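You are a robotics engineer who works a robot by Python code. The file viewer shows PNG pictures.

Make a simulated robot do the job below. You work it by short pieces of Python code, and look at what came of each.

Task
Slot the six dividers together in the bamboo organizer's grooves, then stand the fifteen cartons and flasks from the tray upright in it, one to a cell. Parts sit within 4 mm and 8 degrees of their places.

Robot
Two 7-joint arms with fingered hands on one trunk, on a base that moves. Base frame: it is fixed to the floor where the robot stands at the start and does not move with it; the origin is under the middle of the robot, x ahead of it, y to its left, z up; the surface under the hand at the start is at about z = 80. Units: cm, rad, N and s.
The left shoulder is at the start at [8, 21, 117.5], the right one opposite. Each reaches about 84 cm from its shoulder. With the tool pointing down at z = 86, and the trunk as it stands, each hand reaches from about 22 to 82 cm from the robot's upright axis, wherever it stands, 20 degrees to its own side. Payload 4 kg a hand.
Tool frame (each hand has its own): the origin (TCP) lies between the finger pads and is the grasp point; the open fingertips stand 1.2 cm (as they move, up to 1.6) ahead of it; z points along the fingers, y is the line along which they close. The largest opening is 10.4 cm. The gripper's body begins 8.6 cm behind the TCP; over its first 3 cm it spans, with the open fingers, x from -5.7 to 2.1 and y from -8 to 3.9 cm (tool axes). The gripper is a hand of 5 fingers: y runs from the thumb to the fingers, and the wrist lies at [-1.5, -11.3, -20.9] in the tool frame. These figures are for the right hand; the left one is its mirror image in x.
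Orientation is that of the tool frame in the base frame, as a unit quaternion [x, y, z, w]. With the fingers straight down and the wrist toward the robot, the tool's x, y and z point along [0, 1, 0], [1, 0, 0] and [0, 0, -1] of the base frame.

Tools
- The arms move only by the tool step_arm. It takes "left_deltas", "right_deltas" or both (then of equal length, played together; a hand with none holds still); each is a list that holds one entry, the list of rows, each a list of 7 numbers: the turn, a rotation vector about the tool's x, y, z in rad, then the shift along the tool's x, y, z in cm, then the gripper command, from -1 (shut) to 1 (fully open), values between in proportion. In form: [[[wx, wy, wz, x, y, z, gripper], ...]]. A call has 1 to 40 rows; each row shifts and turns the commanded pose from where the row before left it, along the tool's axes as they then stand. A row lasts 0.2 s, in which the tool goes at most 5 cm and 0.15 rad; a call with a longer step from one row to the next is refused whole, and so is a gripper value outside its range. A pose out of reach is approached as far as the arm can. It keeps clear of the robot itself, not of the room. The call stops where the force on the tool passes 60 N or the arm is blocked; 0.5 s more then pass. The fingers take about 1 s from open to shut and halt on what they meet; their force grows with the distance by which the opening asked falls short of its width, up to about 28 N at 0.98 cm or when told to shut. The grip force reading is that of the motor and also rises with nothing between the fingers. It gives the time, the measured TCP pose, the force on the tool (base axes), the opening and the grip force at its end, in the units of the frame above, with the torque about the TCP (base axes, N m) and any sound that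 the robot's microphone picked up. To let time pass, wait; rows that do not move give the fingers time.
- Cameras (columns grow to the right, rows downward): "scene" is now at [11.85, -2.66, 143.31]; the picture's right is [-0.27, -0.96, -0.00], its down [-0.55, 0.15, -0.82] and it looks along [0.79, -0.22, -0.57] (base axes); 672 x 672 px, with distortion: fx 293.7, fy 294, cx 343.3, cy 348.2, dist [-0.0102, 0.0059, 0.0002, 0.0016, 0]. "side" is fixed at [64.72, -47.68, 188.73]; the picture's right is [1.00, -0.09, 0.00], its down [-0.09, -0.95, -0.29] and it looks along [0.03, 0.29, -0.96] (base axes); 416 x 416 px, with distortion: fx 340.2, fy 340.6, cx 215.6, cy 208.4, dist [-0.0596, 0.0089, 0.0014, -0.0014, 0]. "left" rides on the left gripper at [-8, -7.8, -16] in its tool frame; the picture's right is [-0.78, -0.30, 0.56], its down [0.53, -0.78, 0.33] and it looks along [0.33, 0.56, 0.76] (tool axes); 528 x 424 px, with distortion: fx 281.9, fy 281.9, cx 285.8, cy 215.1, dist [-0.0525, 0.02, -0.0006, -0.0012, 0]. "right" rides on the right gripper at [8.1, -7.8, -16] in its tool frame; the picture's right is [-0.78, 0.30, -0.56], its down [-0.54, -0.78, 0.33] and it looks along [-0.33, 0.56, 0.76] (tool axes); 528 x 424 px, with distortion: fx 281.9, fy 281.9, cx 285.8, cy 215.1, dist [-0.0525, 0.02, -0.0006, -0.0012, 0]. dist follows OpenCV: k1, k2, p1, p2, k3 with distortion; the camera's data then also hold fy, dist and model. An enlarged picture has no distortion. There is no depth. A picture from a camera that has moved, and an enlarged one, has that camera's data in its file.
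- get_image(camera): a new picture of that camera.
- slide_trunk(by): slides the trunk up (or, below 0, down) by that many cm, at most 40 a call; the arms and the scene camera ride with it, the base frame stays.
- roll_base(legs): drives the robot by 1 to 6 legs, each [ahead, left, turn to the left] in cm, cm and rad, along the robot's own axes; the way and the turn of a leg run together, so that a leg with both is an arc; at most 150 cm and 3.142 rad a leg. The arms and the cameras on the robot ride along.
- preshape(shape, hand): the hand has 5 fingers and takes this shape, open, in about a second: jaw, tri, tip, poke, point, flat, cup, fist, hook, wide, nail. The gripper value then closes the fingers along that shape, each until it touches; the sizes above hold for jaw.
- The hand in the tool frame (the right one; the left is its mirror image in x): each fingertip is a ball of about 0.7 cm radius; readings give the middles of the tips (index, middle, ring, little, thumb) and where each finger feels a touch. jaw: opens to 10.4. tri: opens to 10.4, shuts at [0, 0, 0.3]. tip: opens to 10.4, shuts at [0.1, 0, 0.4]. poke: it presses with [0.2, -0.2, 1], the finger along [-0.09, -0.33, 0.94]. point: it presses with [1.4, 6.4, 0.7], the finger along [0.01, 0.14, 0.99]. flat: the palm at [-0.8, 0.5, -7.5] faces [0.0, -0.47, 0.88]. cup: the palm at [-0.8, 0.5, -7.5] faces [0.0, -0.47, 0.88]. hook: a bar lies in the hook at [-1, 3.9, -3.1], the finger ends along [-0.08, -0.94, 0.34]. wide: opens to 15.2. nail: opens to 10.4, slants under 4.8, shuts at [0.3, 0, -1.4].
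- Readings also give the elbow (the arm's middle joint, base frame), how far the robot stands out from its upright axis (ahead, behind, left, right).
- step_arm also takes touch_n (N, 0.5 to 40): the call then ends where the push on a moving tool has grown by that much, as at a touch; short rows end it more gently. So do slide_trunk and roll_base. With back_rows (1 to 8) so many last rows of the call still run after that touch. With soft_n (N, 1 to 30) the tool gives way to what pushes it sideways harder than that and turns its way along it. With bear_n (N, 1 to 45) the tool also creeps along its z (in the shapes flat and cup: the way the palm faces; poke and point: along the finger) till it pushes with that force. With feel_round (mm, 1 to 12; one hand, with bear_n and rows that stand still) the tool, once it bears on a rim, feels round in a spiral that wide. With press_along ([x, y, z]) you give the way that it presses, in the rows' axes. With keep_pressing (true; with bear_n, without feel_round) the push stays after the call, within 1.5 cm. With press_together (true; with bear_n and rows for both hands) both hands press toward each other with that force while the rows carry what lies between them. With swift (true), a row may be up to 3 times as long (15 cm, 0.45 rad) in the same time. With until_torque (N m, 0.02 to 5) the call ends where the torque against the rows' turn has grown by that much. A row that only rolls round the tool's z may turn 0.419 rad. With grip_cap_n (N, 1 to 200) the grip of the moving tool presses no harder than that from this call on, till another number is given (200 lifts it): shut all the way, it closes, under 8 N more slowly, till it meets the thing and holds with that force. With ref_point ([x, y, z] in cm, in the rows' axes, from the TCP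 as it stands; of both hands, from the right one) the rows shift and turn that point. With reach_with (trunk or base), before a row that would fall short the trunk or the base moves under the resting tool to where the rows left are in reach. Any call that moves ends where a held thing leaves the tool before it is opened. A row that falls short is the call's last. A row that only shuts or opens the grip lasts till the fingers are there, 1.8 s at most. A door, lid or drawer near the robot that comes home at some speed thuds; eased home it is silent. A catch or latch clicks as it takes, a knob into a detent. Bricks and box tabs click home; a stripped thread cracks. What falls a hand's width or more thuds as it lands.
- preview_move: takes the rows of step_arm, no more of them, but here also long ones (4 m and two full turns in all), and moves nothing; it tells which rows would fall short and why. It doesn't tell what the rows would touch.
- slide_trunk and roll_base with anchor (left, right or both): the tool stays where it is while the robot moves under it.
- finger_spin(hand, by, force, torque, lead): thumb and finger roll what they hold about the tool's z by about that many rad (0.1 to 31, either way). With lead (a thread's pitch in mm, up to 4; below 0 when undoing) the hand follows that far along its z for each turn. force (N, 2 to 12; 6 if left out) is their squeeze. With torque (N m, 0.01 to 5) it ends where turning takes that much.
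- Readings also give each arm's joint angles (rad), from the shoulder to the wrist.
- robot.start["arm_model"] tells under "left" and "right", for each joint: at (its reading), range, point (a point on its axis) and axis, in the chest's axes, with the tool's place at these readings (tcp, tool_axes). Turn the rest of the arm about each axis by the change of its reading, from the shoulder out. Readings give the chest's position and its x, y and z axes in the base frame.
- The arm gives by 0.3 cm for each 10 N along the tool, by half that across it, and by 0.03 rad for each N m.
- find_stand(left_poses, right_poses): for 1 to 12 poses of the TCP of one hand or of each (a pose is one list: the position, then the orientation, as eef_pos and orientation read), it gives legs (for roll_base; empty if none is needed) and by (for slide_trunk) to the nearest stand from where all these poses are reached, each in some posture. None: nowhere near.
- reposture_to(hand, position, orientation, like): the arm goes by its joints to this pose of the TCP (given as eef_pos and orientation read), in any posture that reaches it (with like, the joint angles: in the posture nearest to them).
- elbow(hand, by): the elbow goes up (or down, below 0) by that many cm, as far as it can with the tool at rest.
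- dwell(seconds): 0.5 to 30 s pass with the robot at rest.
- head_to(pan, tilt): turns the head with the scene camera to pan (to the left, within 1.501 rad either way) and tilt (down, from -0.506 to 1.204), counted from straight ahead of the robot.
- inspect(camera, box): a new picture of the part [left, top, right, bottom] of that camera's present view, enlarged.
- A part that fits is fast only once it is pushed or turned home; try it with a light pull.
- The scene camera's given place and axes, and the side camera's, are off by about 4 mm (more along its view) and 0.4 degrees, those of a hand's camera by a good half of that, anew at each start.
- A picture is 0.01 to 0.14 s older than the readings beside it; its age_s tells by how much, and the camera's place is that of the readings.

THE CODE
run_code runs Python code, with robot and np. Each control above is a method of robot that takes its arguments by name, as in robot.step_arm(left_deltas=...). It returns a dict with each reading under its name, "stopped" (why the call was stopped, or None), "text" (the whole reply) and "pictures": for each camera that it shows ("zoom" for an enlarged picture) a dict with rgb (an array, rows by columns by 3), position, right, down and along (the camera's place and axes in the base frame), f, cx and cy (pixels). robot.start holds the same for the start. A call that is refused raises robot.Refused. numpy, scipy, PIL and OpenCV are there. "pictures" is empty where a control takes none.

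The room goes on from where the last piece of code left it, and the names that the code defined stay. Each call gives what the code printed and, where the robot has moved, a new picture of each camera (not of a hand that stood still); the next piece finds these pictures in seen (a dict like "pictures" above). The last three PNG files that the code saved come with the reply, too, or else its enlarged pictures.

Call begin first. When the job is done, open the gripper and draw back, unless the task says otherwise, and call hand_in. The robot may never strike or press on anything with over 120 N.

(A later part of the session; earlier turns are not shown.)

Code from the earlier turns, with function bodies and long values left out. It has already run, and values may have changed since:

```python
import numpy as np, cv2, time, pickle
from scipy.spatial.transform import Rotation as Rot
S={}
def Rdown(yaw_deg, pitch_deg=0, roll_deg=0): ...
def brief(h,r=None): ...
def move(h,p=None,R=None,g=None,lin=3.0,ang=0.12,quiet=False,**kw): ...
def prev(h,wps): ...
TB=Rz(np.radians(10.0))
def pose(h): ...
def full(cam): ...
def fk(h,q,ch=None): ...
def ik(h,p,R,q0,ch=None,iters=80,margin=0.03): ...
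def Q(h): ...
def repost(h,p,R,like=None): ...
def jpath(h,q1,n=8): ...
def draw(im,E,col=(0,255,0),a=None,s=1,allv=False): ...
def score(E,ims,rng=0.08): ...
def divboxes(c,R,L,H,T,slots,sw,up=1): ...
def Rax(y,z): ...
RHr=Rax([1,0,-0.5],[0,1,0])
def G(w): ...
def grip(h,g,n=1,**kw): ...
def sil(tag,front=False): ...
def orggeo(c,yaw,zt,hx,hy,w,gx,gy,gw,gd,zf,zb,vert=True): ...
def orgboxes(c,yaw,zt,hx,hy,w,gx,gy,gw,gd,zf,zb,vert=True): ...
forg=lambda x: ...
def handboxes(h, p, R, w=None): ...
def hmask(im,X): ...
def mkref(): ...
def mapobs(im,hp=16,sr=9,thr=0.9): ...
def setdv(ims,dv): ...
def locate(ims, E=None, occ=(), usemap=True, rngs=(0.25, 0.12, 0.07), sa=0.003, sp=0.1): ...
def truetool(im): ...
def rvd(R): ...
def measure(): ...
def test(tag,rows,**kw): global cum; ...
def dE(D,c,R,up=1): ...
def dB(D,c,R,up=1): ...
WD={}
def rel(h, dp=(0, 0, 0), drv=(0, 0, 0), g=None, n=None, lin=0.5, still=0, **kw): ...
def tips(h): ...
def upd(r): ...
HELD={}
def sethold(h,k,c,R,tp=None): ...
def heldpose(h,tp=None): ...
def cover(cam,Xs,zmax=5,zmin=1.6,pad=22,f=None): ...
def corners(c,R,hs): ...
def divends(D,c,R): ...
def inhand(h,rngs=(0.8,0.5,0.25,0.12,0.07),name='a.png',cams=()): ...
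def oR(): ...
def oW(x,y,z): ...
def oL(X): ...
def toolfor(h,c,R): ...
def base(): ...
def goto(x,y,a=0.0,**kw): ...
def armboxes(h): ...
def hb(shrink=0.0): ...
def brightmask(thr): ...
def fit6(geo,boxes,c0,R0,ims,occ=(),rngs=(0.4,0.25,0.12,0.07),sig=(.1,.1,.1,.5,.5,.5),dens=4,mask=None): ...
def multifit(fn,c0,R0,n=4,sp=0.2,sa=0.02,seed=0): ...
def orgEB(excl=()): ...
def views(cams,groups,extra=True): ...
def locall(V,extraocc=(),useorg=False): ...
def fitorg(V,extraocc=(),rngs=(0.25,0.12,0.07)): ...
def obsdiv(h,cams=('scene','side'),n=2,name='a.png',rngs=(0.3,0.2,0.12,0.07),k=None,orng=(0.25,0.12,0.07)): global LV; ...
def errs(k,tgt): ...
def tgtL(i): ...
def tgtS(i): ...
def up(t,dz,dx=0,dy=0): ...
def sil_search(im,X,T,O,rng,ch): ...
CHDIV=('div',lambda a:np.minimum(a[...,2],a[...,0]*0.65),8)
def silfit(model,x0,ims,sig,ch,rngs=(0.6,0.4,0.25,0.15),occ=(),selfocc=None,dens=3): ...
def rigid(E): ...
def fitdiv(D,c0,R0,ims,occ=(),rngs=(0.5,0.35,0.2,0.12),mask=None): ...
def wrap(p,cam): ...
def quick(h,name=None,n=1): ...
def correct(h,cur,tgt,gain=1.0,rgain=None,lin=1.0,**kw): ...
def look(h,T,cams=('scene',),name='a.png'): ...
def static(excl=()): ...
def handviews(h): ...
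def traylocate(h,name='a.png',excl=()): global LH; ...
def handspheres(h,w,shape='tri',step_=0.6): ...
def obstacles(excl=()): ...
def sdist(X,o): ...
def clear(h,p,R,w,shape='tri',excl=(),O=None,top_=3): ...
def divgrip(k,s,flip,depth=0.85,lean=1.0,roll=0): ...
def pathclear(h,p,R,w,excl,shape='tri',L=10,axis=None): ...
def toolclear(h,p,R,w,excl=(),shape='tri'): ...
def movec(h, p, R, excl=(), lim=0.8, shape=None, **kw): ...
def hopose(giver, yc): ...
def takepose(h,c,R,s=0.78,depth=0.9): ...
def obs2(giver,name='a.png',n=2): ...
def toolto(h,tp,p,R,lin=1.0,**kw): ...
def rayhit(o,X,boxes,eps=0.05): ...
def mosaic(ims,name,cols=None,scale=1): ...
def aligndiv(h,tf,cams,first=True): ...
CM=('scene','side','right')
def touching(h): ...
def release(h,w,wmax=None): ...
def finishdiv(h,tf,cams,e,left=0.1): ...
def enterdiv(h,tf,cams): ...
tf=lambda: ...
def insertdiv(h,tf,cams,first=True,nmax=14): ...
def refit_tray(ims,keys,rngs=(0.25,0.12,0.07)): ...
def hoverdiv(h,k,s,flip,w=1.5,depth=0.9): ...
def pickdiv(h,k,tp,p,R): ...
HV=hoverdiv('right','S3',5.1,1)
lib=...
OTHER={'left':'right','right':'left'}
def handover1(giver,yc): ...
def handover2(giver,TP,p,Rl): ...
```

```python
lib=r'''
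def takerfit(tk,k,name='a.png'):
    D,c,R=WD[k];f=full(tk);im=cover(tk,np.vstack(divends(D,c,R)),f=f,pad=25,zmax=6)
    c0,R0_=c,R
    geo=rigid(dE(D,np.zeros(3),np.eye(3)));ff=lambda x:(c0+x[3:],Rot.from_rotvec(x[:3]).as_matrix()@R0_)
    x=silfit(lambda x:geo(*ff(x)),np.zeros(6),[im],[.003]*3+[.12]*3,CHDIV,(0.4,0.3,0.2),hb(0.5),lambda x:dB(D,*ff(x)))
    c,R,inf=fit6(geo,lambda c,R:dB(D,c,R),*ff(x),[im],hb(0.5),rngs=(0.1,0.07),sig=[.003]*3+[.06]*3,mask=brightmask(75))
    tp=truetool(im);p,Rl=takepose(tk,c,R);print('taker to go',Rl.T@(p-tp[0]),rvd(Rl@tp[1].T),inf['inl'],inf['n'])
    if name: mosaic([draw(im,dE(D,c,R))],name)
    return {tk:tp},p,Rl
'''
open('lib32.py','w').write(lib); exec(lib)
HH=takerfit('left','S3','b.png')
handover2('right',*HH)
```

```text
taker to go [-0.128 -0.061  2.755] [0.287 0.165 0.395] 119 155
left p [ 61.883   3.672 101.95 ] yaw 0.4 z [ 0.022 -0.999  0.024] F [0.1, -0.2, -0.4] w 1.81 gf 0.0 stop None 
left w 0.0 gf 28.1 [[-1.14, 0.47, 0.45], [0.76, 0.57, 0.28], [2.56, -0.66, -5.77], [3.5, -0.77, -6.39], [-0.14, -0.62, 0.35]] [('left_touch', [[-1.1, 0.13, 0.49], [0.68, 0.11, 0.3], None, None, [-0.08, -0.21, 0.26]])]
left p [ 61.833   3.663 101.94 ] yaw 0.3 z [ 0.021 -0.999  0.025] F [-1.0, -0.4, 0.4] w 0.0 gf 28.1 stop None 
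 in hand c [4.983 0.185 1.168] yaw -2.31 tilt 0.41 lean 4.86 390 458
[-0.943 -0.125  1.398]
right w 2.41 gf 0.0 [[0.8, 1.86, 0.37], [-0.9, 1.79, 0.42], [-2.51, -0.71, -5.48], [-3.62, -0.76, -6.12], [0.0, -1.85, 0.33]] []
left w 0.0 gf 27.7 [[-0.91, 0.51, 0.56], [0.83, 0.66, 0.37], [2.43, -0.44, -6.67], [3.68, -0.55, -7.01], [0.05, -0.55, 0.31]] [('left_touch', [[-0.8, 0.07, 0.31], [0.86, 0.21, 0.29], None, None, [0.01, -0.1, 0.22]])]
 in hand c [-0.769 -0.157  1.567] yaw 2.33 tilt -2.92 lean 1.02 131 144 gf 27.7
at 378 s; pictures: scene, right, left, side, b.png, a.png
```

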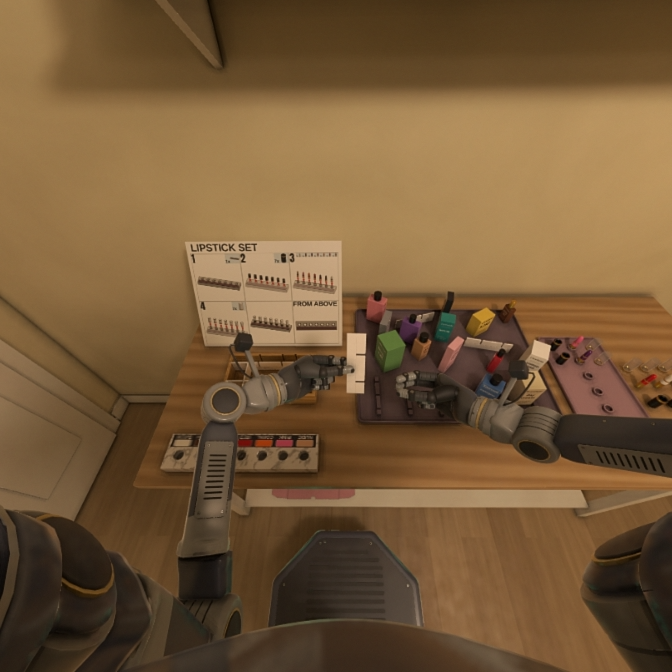

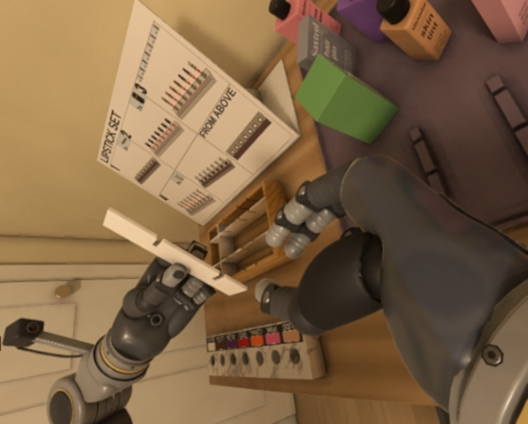

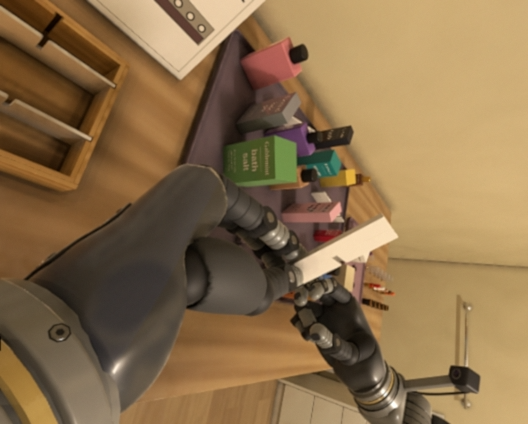

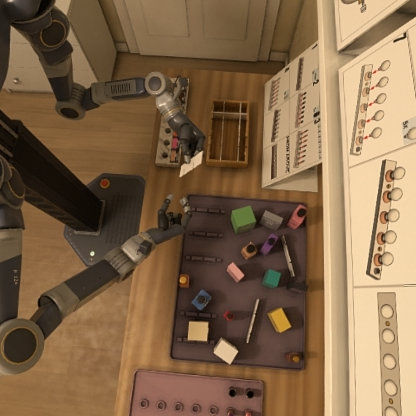

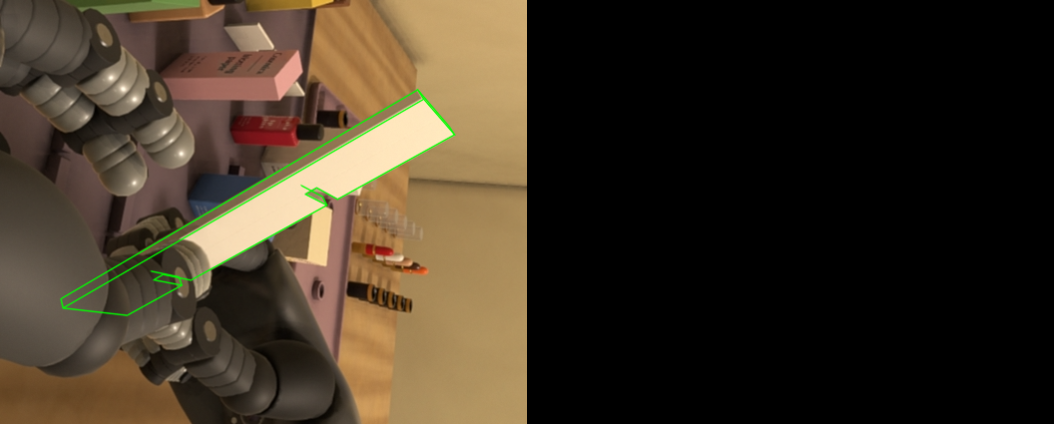

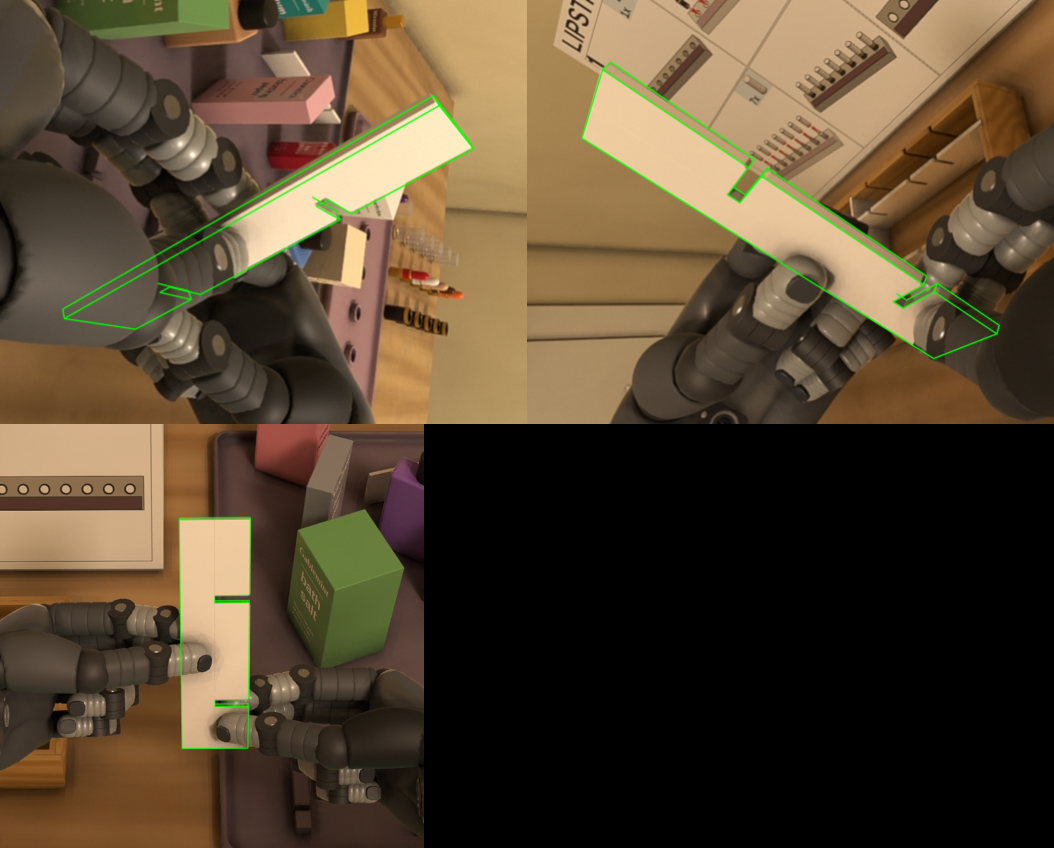

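```python
lib=r'''
def takepose(h,c,R,s=0.78,depth=1.1):
    zt=R[:,2];xt=R[:,0]*(1 if h=='left' else -1)
    Rt=np.c_[xt,np.cross(zt,xt),zt]
    return c+R[:,0]*s-zt*(3.55/2-depth)-zt*0.35,Rt
'''
open('lib32.py','a').write(lib); exec(lib)
tf=lambda:tgtS(1)
p,R=toolfor('left',*up(tf(),6.5))
movec('left',p+[-4,0,8],R,lin=2.5,ang=0.1,quiet=True)
quick('left');tips('left')
p,R=toolfor('left',*up(tf(),5.6))
movec('left',p,R,lin=2,quiet=True)
movec('right',[62,0,99],Rdown(45),quiet=True)
e=insertdiv('left',tf,CM)
print(clear('left',*pose('left'),0.3,excl=('S3',)))
```

```text
in hand c [-0.789 -0.078  1.483] yaw 4.04 tilt -1.33 lean -4.08 192 209 gf 27.9
left w 0.0 gf 27.9 [[-0.98, 0.49, 0.45], [0.83, 0.66, 0.37], [2.43, -0.44, -6.67], [3.68, -0.55, -7.01], [0.05, -0.55, 0.31]] [('left_touch', [[-0.87, 0.01, 0.39], [1.03, 0.16, 0.36], None, None, [-0.06, -0.13, 0.34]])]
right p [60.716 -3.185 99.06 ] yaw 16.0 z [-0.237  0.636 -0.734] F [0.1, 0.0, -0.3] w 2.41 gf 0.1 stop None 
   err [-1.284 -3.185  0.06 ] ang 52.17
Traceback (most recent call last):
  File "code79", line 15, in <module>
    movec('right',[62,0,99],Rdown(45),quiet=True)
    ~~~~~^^^^^^^^^^^^^^^^^^^^^^^^^^^^^^^^^^^^^^^^
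RuntimeError: fell short
at 387 s; pictures: scene, right, left, side, 1465_zoom.png, 1466_zoom.png
```

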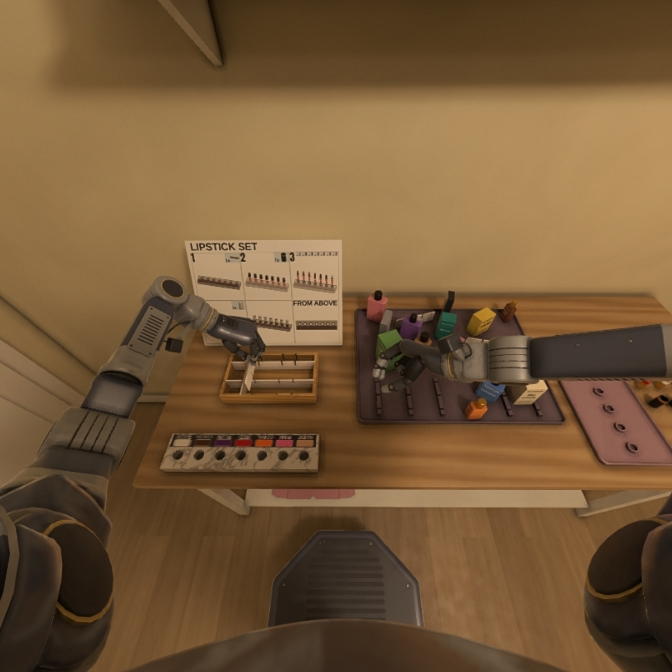

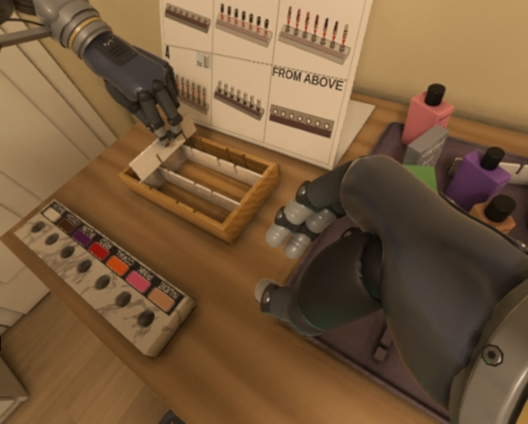

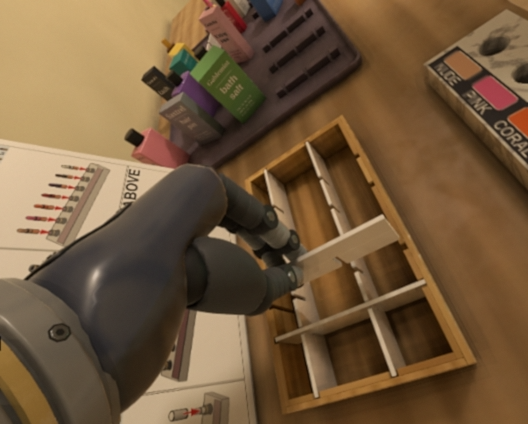

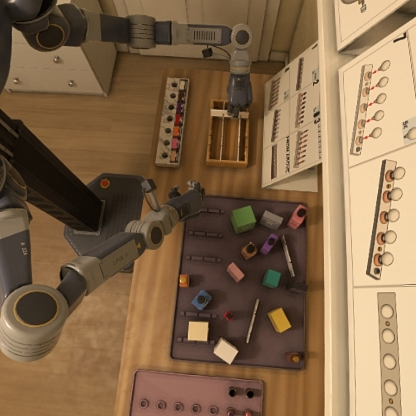

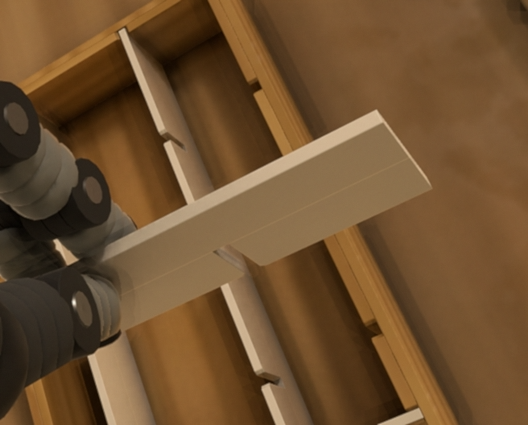

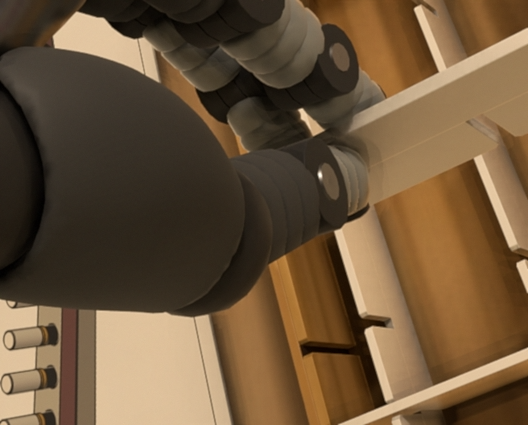

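```python
print(Q('right'))
e=insertdiv('left',tf,CM)
print(clear('left',*pose('left'),0.3,excl=('S3',)))
```

```text
[ 0.867  1.772 -2.297  1.897  0.836  0.091  1.707]
 in hand [-0.77  -0.1    1.414] slip [ 0.018 -0.022 -0.069] [-0.36 -0.55 -0.03] fit 775 888 0.011
 bottom ends, organizer axes: +end [-0.009  0.07   5.574] -end [-0.009  0.041  5.668] rot [-0.05  0.42  0.13]
  ( left on organizer edges) {'nmap': 7, 'nedge': 692, 'med': 0.0113, 'sd': array([0.006, 0.008, 0.022])}
 in hand [-0.789 -0.106  1.399] slip [-0.018 -0.006 -0.015] [-0.07  0.24 -0.  ] fit 741 886 0.015
 bottom ends, organizer axes: +end [-0.009 -0.143  4.009] -end [-0.009 -0.049  3.981] rot [-0.16 -0.13 -0.42]
  ( left on organizer edges) {'nmap': 6, 'nedge': 683, 'med': 0.0113, 'sd': array([0.006, 0.009, 0.024])}
 in hand [-0.791 -0.105  1.419] slip [-0.002  0.001  0.02 ] [ 0.02 -0.18 -0.02] fit 797 881 0.015
 bottom ends, organizer axes: +end [-0.027 -0.038  3.974] -end [-0.026 -0.069  4.035] rot [-0.11  0.27  0.14]
left p [72.683 28.514 87.   ] yaw -85.0 z [-0.019 -0.069 -0.997] F [0.1, 1.4, 0.5] w 0.0 gf 28.0 stop None 
  ( left on organizer edges) {'nmap': 6, 'nedge': 643, 'med': 0.0109, 'sd': array([0.006, 0.009, 0.025])}
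 in hand [-0.788 -0.104  1.396] slip [ 0.003  0.    -0.023] [-0.09  0.16  0.11] fit 693 771 0.014
 bottom ends, organizer axes: +end [-0.005  0.052  3.108] -end [-0.005  0.022  3.145] rot [-0.28  0.16  0.13]
left p [72.722 28.582 86.19 ] yaw -84.9 z [-0.017 -0.069 -0.997] F [-0.9, 0.6, 1.1] w 0.0 gf 28.2 stop None 
left p [72.729 28.543 85.21 ] yaw -84.9 z [-0.019 -0.067 -0.998] F [-0.1, -1.0, -0.3] w 0.0 gf 28.0 stop None 
  ( left on organizer edges) {'nmap': 6, 'nedge': 590, 'med': 0.0089, 'sd': array([0.005, 0.009, 0.026])}
 in hand [-0.789 -0.091  1.399] slip [-0.001  0.013  0.003] [-0.48 -0.07  0.07] fit 448 487 0.014
 bottom ends, organizer axes: +end [0.043 0.032 1.333] -end [0.043 0.018 1.373] rot [-0.76  0.18  0.06]
[(0.98, 'S1', 'thumb'), (1.25, 'L1', 'middle'), (1.27, 'L2', 'index')]
at 391 s; pictures: scene, left, side, a.png
```

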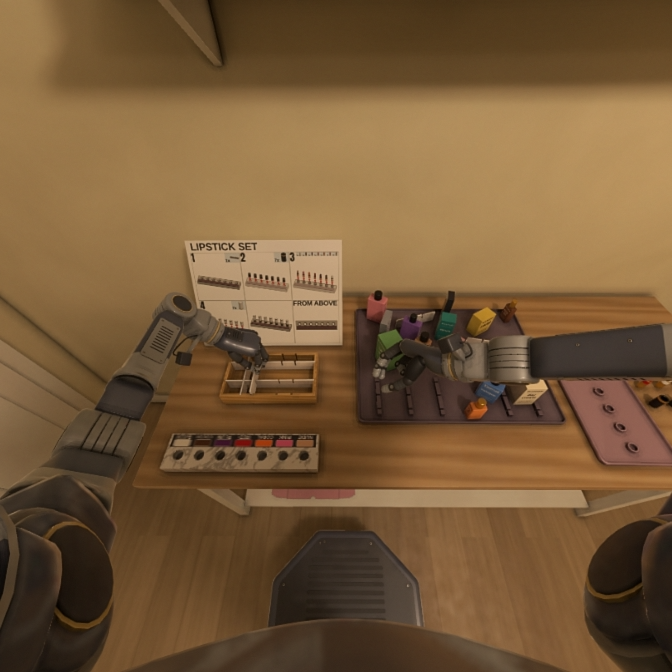

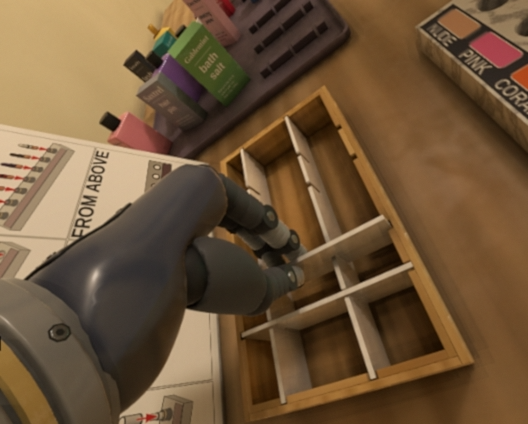

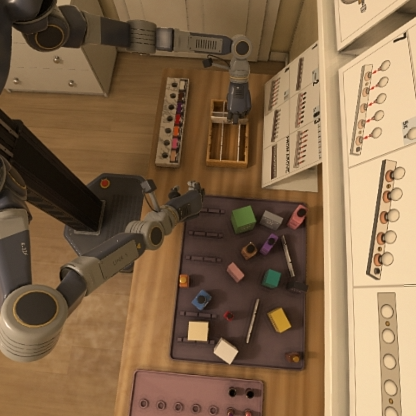

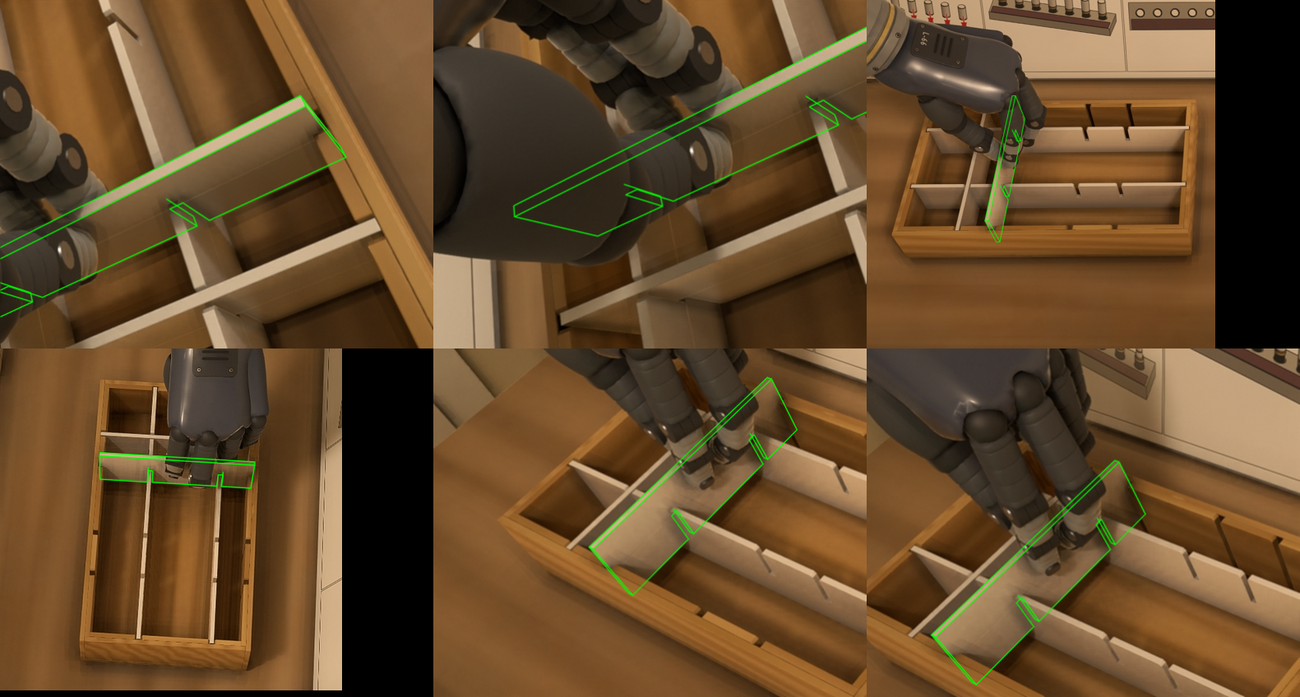

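```python
finishdiv('left',tf,CM,e,left=0.7)
```

```text
left p [72.655 28.499 84.65 ] yaw -84.8 z [-0.017 -0.067 -0.998] F [0.3, -0.3, 0.0] w 0.0 gf 27.6 stop None 
left w 0.95 gf 0.1 [[-0.88, 1.22, 0.39], [0.87, 1.22, 0.32], [2.47, -0.66, -5.58], [3.71, -0.78, -6.26], [-0.06, -1.25, 0.23]] []
left p [72.632 28.455 88.07 ] yaw -84.8 z [-0.015 -0.067 -0.998] F [-0.2, -0.6, 0.0] w 0.95 gf 0.0 stop None 
  ( left on organizer edges) {'nmap': 7, 'nedge': 681, 'med': 0.0119, 'sd': array([0.006, 0.009, 0.022])}
 bottom ends, organizer axes: +end [0.    0.005 0.045] -end [0.    0.03  0.041] rot [ 0.03 -0.02 -0.11]
at 394 s; pictures: scene, left, side, a.png
```

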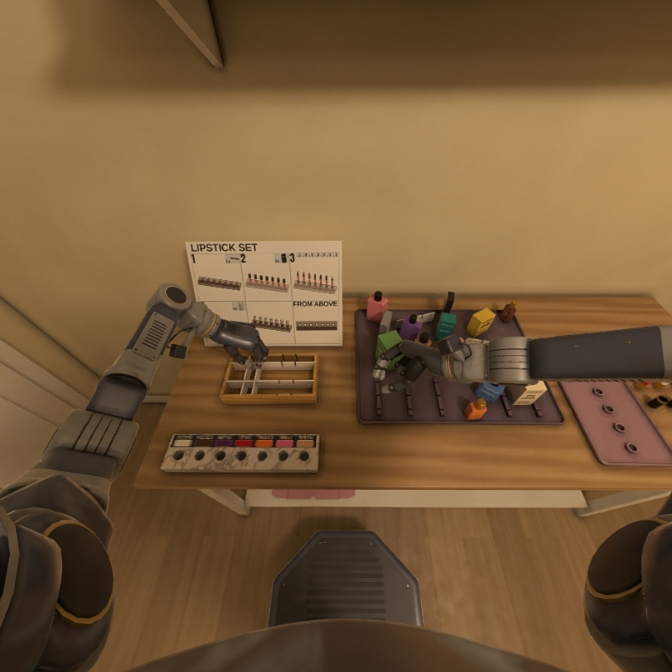

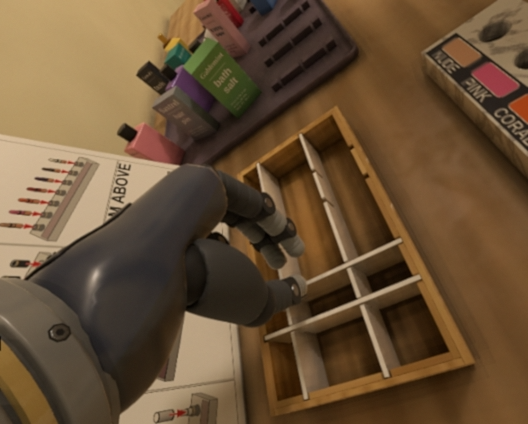

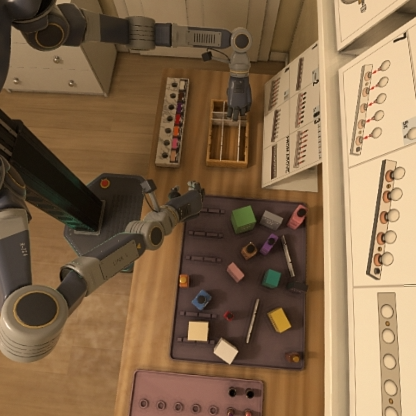

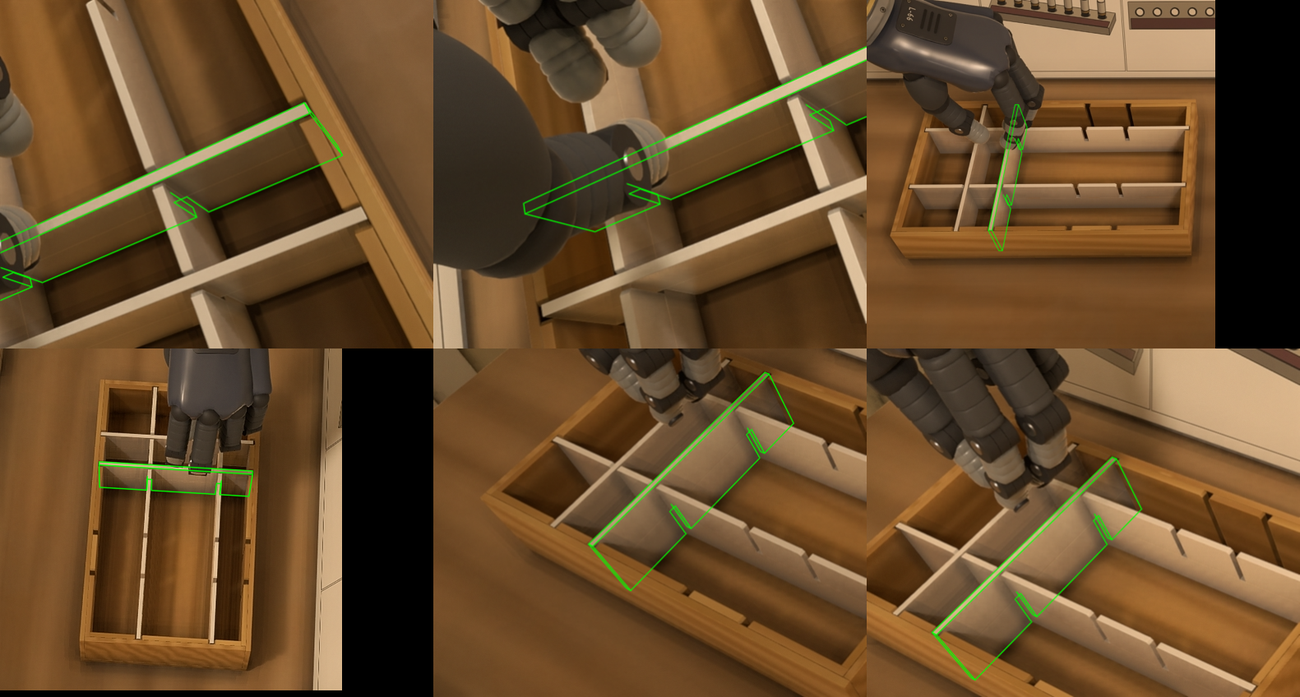

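```python
movec('left',[64,36,102],Rdown(-60),quiet=True)
p,R=pose('right');move('right',p+[0,-4,6],R,quiet=True)
q,ok=ik('right',[62,-16,105],Rdown(5),[0,0.4,-0.1,1.9,0,-1.7,0]);print(Q('right'),q,ok);jpath('right',q)
```

```text
right p [ 60.62   -4.715 101.21 ] yaw 15.8 z [-0.234  0.639 -0.733] F [-0.1, -0.1, -0.1] w 2.41 gf 0.1 stop None 
   err [-0.06   2.497 -3.87 ] ang 0.20
[ 0.988  1.758 -2.187  1.915 -0.363  0.136  2.862] [ 0.094  0.427 -0.018  2.157  0.111 -1.942 -0.081] True
0.00 [ 61.  -5. 101.] z [-0.2  0.6 -0.7] elb [ 41. -42. 134.] wr [ 55. -22. 116.]
0.12 [ 65.   5. 111.] z [ 0.   0.7 -0.7] elb [ 44. -41. 129.] wr [ 55. -15. 119.]
0.25 [ 68.  10. 121.] z [ 0.3  0.8 -0.5] elb [ 46. -39. 123.] wr [ 55. -10. 123.]
0.38 [ 71.   9. 130.] z [ 0.6  0.7 -0.4] elb [ 48. -35. 118.] wr [ 53.  -7. 127.]
0.50 [ 73.   3. 134.] z [ 0.8  0.5 -0.3] elb [ 48. -32. 113.] wr [ 53.  -8. 130.]
0.62 [ 75.  -3. 131.] z [ 0.8  0.3 -0.5] elb [ 47. -28. 108.] wr [ 52.  -9. 132.]
0.75 [ 74.  -9. 124.] z [ 0.7  0.2 -0.7] elb [ 44. -24. 105.] wr [ 52. -12. 131.]
0.88 [ 70. -13. 114.] z [ 0.4  0.1 -0.9] elb [ 41. -20. 102.] wr [ 52. -15. 129.]
1.00 [ 62. -16. 105.] z [-0. -0. -1.] elb [ 37. -18.  99.] wr [ 51. -18. 126.]
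at 399 s; pictures: scene, right, left, side
```

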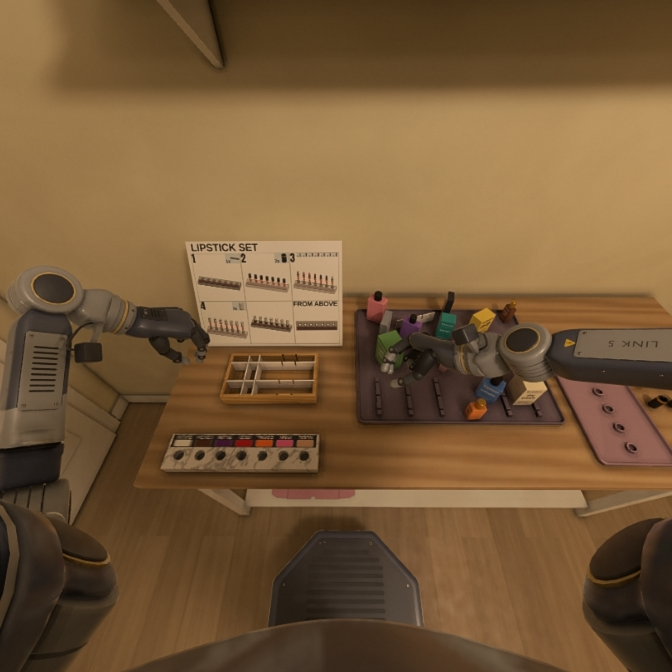

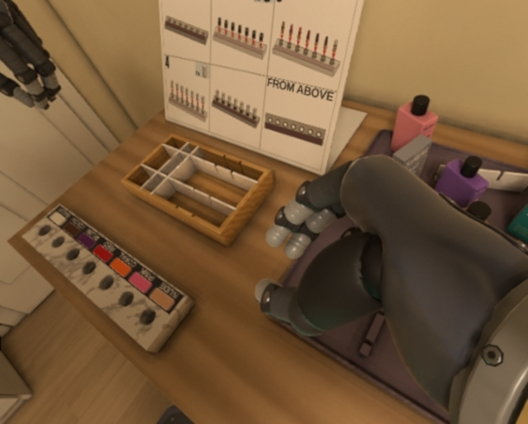

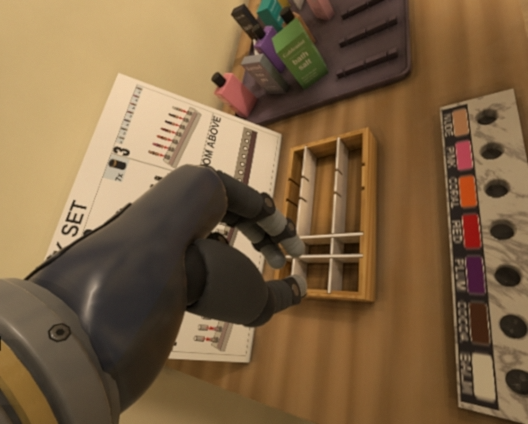

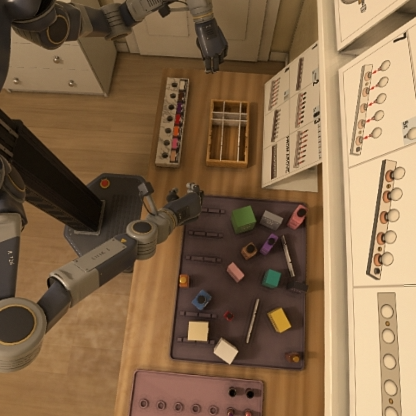

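```python
r=upd(robot.elbow(hand='right',by=-25));print(r['stopped'],Q('right'),TB@np.array(S['right_elbow']));brief('right')
q,ok=ik('right',[62,-16,105],Rdown(5),[0,0.4,-0.1,1.9,0,-1.7,0]);jpath('right',q)
print(prev('right',[([62,-16,105],Rdown(5))])['text'])
```

```text
None [ 0.988  1.758 -2.187  1.915 -0.363  0.136  2.862] [ 40.912 -42.217 134.28 ]
right p [ 60.61   -4.717 101.21 ] yaw 15.8 z [-0.234  0.639 -0.733] F [0.5, 0.9, 0.6] w 2.41 gf 0.1 stop None 
0.00 [ 61.  -5. 101.] z [-0.2  0.6 -0.7] elb [ 41. -42. 134.] wr [ 55. -22. 116.]
0.12 [ 65.   5. 111.] z [ 0.   0.7 -0.7] elb [ 44. -41. 129.] wr [ 55. -15. 119.]
0.25 [ 68.  10. 121.] z [ 0.3  0.8 -0.5] elb [ 46. -39. 123.] wr [ 55. -10. 123.]
0.38 [ 71.   9. 130.] z [ 0.6  0.7 -0.4] elb [ 48. -35. 118.] wr [ 53.  -7. 127.]
0.50 [ 73.   3. 134.] z [ 0.8  0.5 -0.3] elb [ 48. -32. 113.] wr [ 53.  -8. 130.]
0.62 [ 75.  -3. 131.] z [ 0.8  0.3 -0.5] elb [ 47. -28. 108.] wr [ 52.  -9. 132.]
0.75 [ 74.  -9. 124.] z [ 0.7  0.2 -0.7] elb [ 44. -24. 105.] wr [ 52. -12. 131.]
0.88 [ 70. -13. 114.] z [ 0.4  0.1 -0.9] elb [ 41. -20. 102.] wr [ 52. -15. 129.]
1.00 [ 62. -16. 105.] z [-0.  0. -1.] elb [ 37. -18.  99.] wr [ 51. -18. 126.]
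right hand would fall short: row 1, 2, 3 (row 1: the arm would meet the robot's body; short by 4.0 cm and 0.244 rad; another posture of the arm reaches the last pose; with reach_with the robot looks for a place from which the rows are in reach)
right fingertips at the last pose, as now bent (base frame): [[60.3, -25.9, 104.6], [60.1, -27.6, 104.6], [57.5, -29.0, 110.5], [57.3, -30.1, 111.2], [56.5, -26.4, 104.7]]
at 400 s; pictures: scene, side
```

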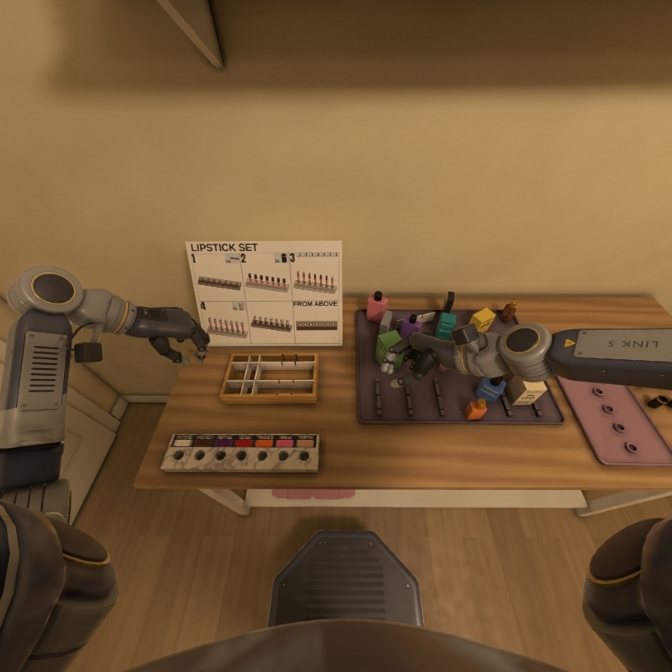

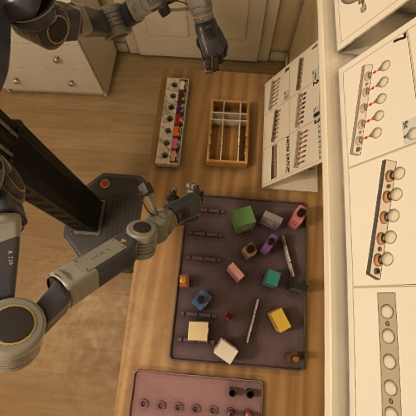

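```python
q0=Q('right');qm=(q0+q)/2;pm,Rm,_=fk('right',qm)
r=repost('right',pm,Rm,qm)
q,ok=ik('right',[62,-16,105],Rdown(5),[0,0.4,-0.1,1.9,0,-1.7,0]);jpath('right',q,4)
r=repost('right',[62,-16,105],Rdown(5),q)
```

```text
Traceback (most recent call last):
  File "code84", line 3, in <module>
    r=repost('right',pm,Rm,qm)
Refused: it found no way there; nothing moved
at 400 s; pictures: scene, side
```

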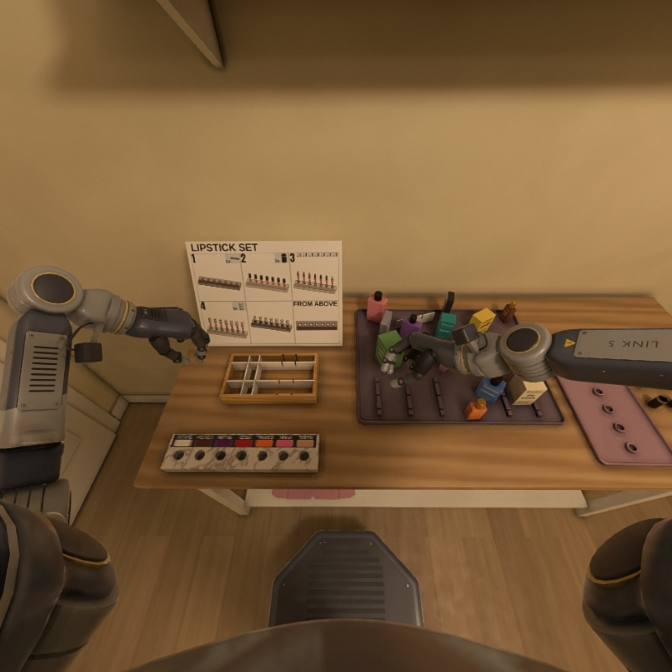

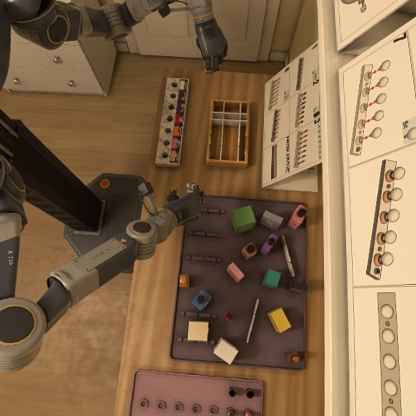

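```python
p,R=pose('right')
for nm,w in dict(back=[([60,-7,101],RHr)],back2=[([62,-7,104],RHr)],fwd=[(p+[8,0,3],R)],left=[(p+[0,6,3],R)],up=[(p+[0,0,6],R)],yaw0=[(p+[4,0,3],Rdown(-10))],yaw60=[(p+[4,0,3],Rdown(70))],pit=[(p+[6,0,3],Rdown(10,-40))]).items():
    print(nm,prev('right',w)['text'].split('\n')[0][:200])
```

```text
back every row is in reach
back2 every row is in reach
fwd right hand would fall short: row 1 (row 1: the arm would meet the robot's body; short by 3.1 cm and 0.0 rad; another posture of the arm reaches the last pose; with reach_with the robot looks for a pla
left right hand would fall short: row 1 (row 1: the arm would meet the robot's body; short by 6.5 cm and 0.0 rad; another posture of the arm reaches the last pose; with reach_with the robot looks for a pla
up right hand would fall short: row 1 (row 1: the arm would meet the robot's body; short by 5.8 cm and 0.0 rad; another posture of the arm reaches the last pose; with reach_with the robot looks for a pla
yaw0 right hand would fall short: row 1, 2, 3 (row 1: the arm would meet the robot's body; short by 1.7 cm and 0.279 rad; another posture of the arm reaches the last pose; with reach_with the robot looks f
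yaw60 every row is in reach
pit right hand would fall short: row 1, 2, 3, 4 (row 1: the arm would meet the robot's body; short by 1.6 cm and 0.262 rad; another posture of the arm reaches the last pose; with reach_with the robot look
at 400 s; pictures: scene, side
```

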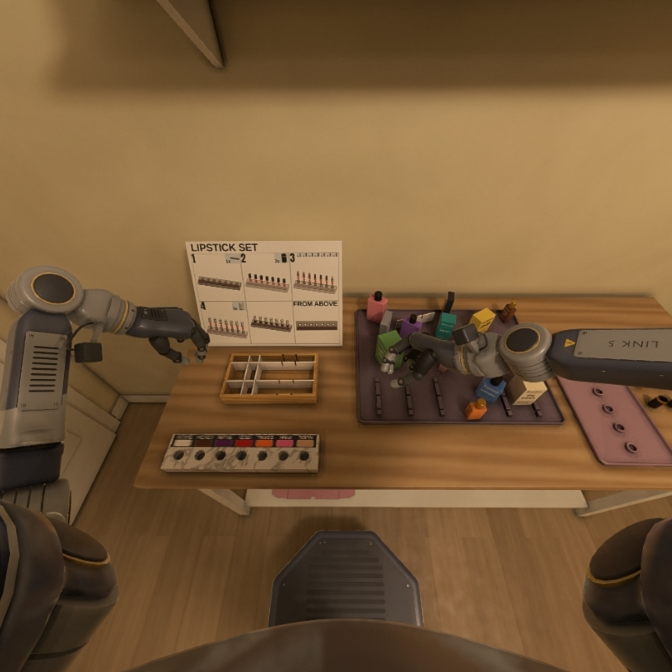

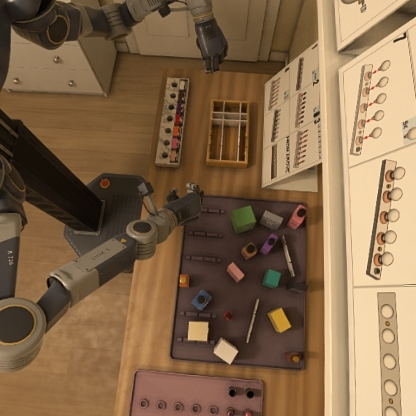

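```python
move('right',[62,-7,104],RHr);print(Q('right'))
r=upd(robot.elbow(hand='right',by=-35));print(r['stopped'],Q('right'),TB@np.array(S['right_elbow']))
print(prev('right',[([62,-16,103],Rdown(5))])['text'])
```

```text
right p [ 62.095  -7.095 104.01 ] yaw 0.3 z [-0.003  1.     0.004] F [0.5, -0.1, 0.3] w 2.41 gf 0.1 stop None 
   err [ 0.095 -0.095  0.01 ] ang 0.48
[ 1.337  1.333 -2.19   1.808  0.209  0.377  2.768]
None [ 1.363  1.302 -2.159  1.812  0.058  0.37   2.894] [ 30.573 -45.716 120.77 ]
right hand would fall short: row 3, 4, 5, 6 (row 3: the arm would meet the robot's body; short by 1.5 cm and 0.279 rad; another posture of the arm reaches the last pose; with reach_with the robot looks for a place from which the rows are in reach)
right fingertips at the last pose, as now bent (base frame): [[60.2, -25.8, 102.6], [60.0, -27.5, 102.6], [57.4, -28.8, 108.5], [57.2, -29.9, 109.2], [56.4, -26.3, 102.7]]
at 402 s; pictures: scene, right, side
```

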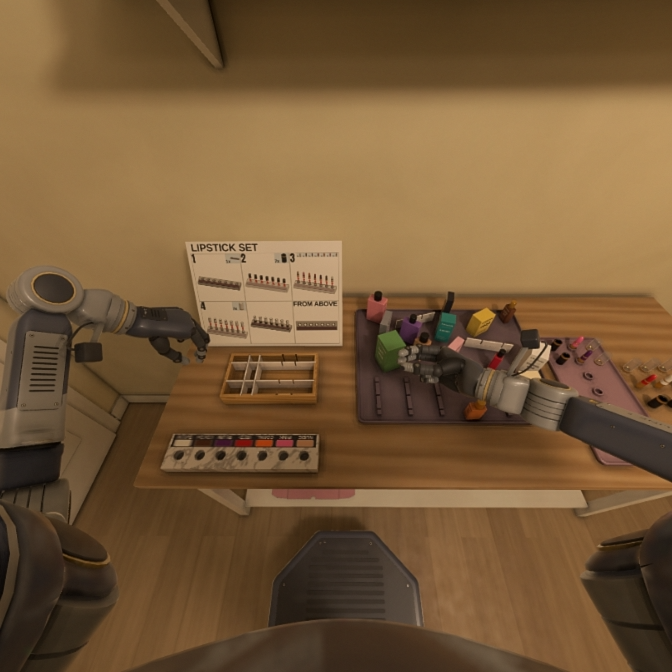

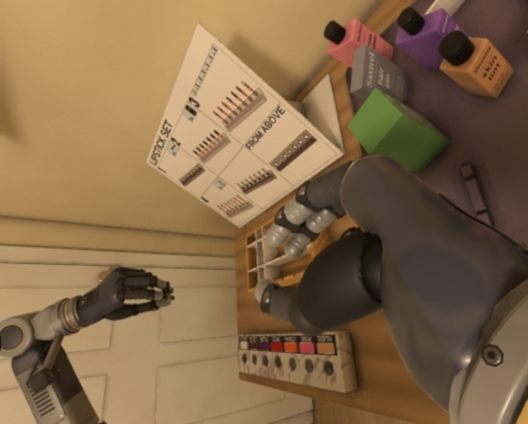

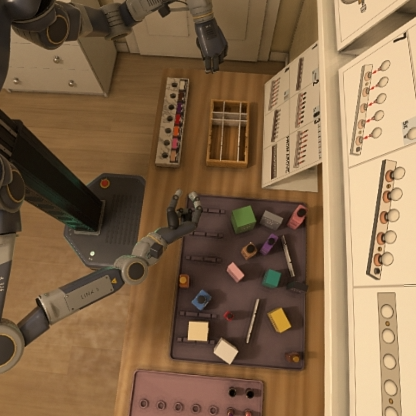

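```python
q,ok=ik('right',[62,-7,108],RHr,[1.2,0.6,-1.5,1.8,1.4,-0.6,0.9]);print(q,ok);jpath('right',q)
r=repost('right',[62,-7,108],RHr,q)
print(prev('right',[([62,-16,103],Rdown(5))])['text'])
```

```text
[ 1.634  0.624 -1.625  1.895  1.673 -0.936  0.903] True
0.00 [ 62.  -7. 104.] z [-0.  1. -0.] elb [ 31. -46. 121.] wr [ 51. -28. 108.]
0.12 [ 66.  -9. 105.] z [ 0.2  1.  -0. ] elb [ 29. -45. 118.] wr [ 51. -27. 108.]
0.25 [ 69. -11. 105.] z [ 0.3  0.9 -0. ] elb [ 28. -44. 116.] wr [ 51. -27. 108.]
0.38 [ 70. -12. 104.] z [ 0.4  0.9 -0.1] elb [ 27. -43. 113.] wr [ 52. -26. 109.]
0.50 [ 71. -13. 103.] z [ 0.4  0.9 -0.1] elb [ 26. -42. 111.] wr [ 52. -26. 110.]
0.62 [ 70. -12. 103.] z [ 0.4  0.9 -0.2] elb [ 25. -40. 109.] wr [ 52. -26. 110.]
0.75 [ 68. -11. 103.] z [ 0.3  0.9 -0.1] elb [ 24. -38. 107.] wr [ 52. -27. 111.]
0.88 [ 65.  -9. 105.] z [ 0.2  1.  -0.1] elb [ 24. -36. 105.] wr [ 51. -27. 111.]
1.00 [ 62.  -7. 108.] z [ 0.  1. -0.] elb [ 23. -34. 103.] wr [ 51. -28. 112.]
right p [ 61.901  -7.028 107.98 ] yaw 0.2 z [-0.004  1.     0.   ] F [-0.3, -0.2, 0.3] w 2.41 gf 0.2 stop None 
   q [ 1.363  1.419 -2.107  1.906  0.113  0.339  2.951] elbow [ 30.505 -46.54  124.02 ]
right hand would fall short: row 2, 3, 4, 5, 6 (row 2: the arm would meet the robot's body; short by 0.4 cm and 0.07 rad; another posture of the arm reaches the last pose; with reach_with the robot looks for a place from which the rows are in reach)
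right fingertips at the last pose, as now bent (base frame): [[60.3, -25.9, 102.6], [60.1, -27.6, 102.6], [57.4, -28.9, 108.5], [57.2, -30.0, 109.2], [56.5, -26.3, 102.7]]
at 403 s; pictures: scene, right, side
```

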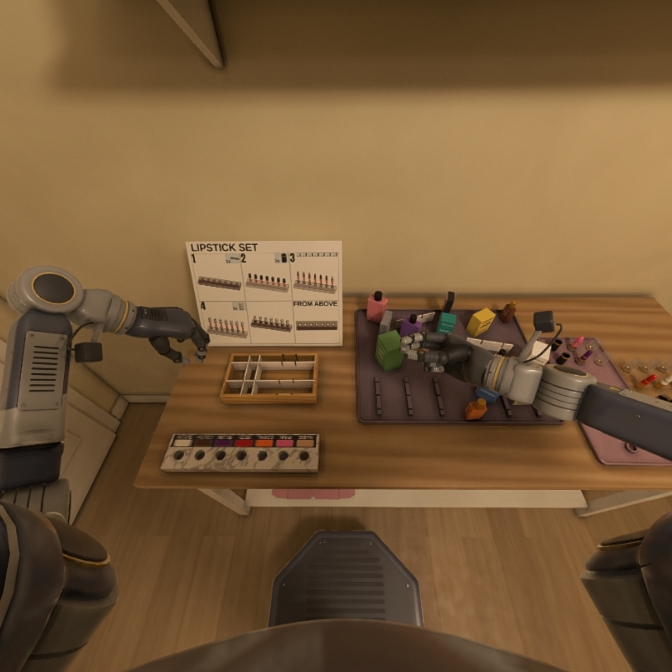

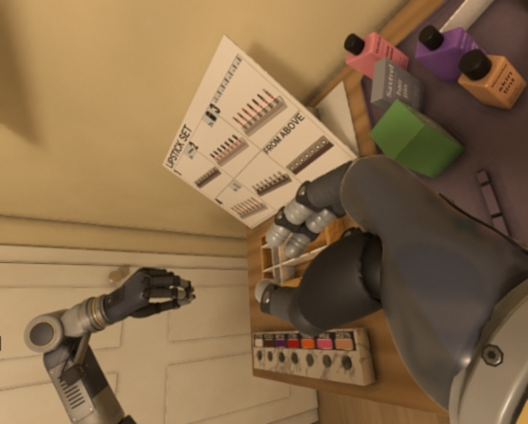

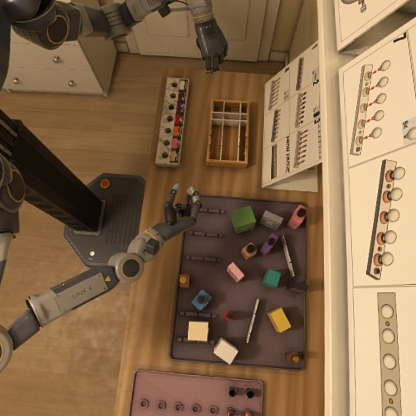

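```python
q,ok=ik('right',[62,-12,108],Rdown(30),[0.8,0.8,-1.0,2,1,-1.5,0.5]);print(q,ok);jpath('right',q)
try: r=repost('right',[62,-12,108],Rdown(30),q)
except Exception as ex_: print(ex_)
```

```text
[ 0.935  0.946 -1.052  2.077  0.97  -1.633  0.231] True
0.00 [ 62.  -7. 108.] z [-0.  1. -0.] elb [ 31. -46. 124.] wr [ 51. -28. 112.]
0.12 [ 66.  -6. 110.] z [ 0.1  1.  -0.2] elb [ 32. -46. 122.] wr [ 53. -25. 114.]
0.25 [ 70.  -6. 112.] z [ 0.2  0.9 -0.3] elb [ 33. -45. 120.] wr [ 54. -23. 117.]
0.38 [ 72.  -7. 112.] z [ 0.3  0.8 -0.5] elb [ 35. -44. 118.] wr [ 54. -21. 119.]
0.50 [ 73.  -8. 112.] z [ 0.4  0.7 -0.6] elb [ 36. -43. 116.] wr [ 54. -20. 121.]
0.62 [ 72.  -9. 111.] z [ 0.3  0.5 -0.8] elb [ 37. -42. 114.] wr [ 54. -19. 124.]
0.75 [ 70. -10. 110.] z [ 0.2  0.3 -0.9] elb [ 38. -40. 113.] wr [ 54. -19. 126.]
0.88 [ 66. -11. 109.] z [ 0.1  0.2 -1. ] elb [ 38. -39. 111.] wr [ 54. -19. 127.]
1.00 [ 62. -12. 108.] z [ 0. -0. -1.] elb [ 39. -37. 109.] wr [ 53. -19. 129.]
right p [ 61.912 -12.103 108.02 ] yaw 30.0 z [ 0.001  0.002 -1.   ] F [0.5, 0.7, -0.5] w 2.41 gf 0.1 stop None 
   q [ 0.998  1.051 -1.154  2.087  1.038 -1.539  0.302] elbow [ 38.533 -39.661 112.   ]
at 407 s; pictures: scene, right, side
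```

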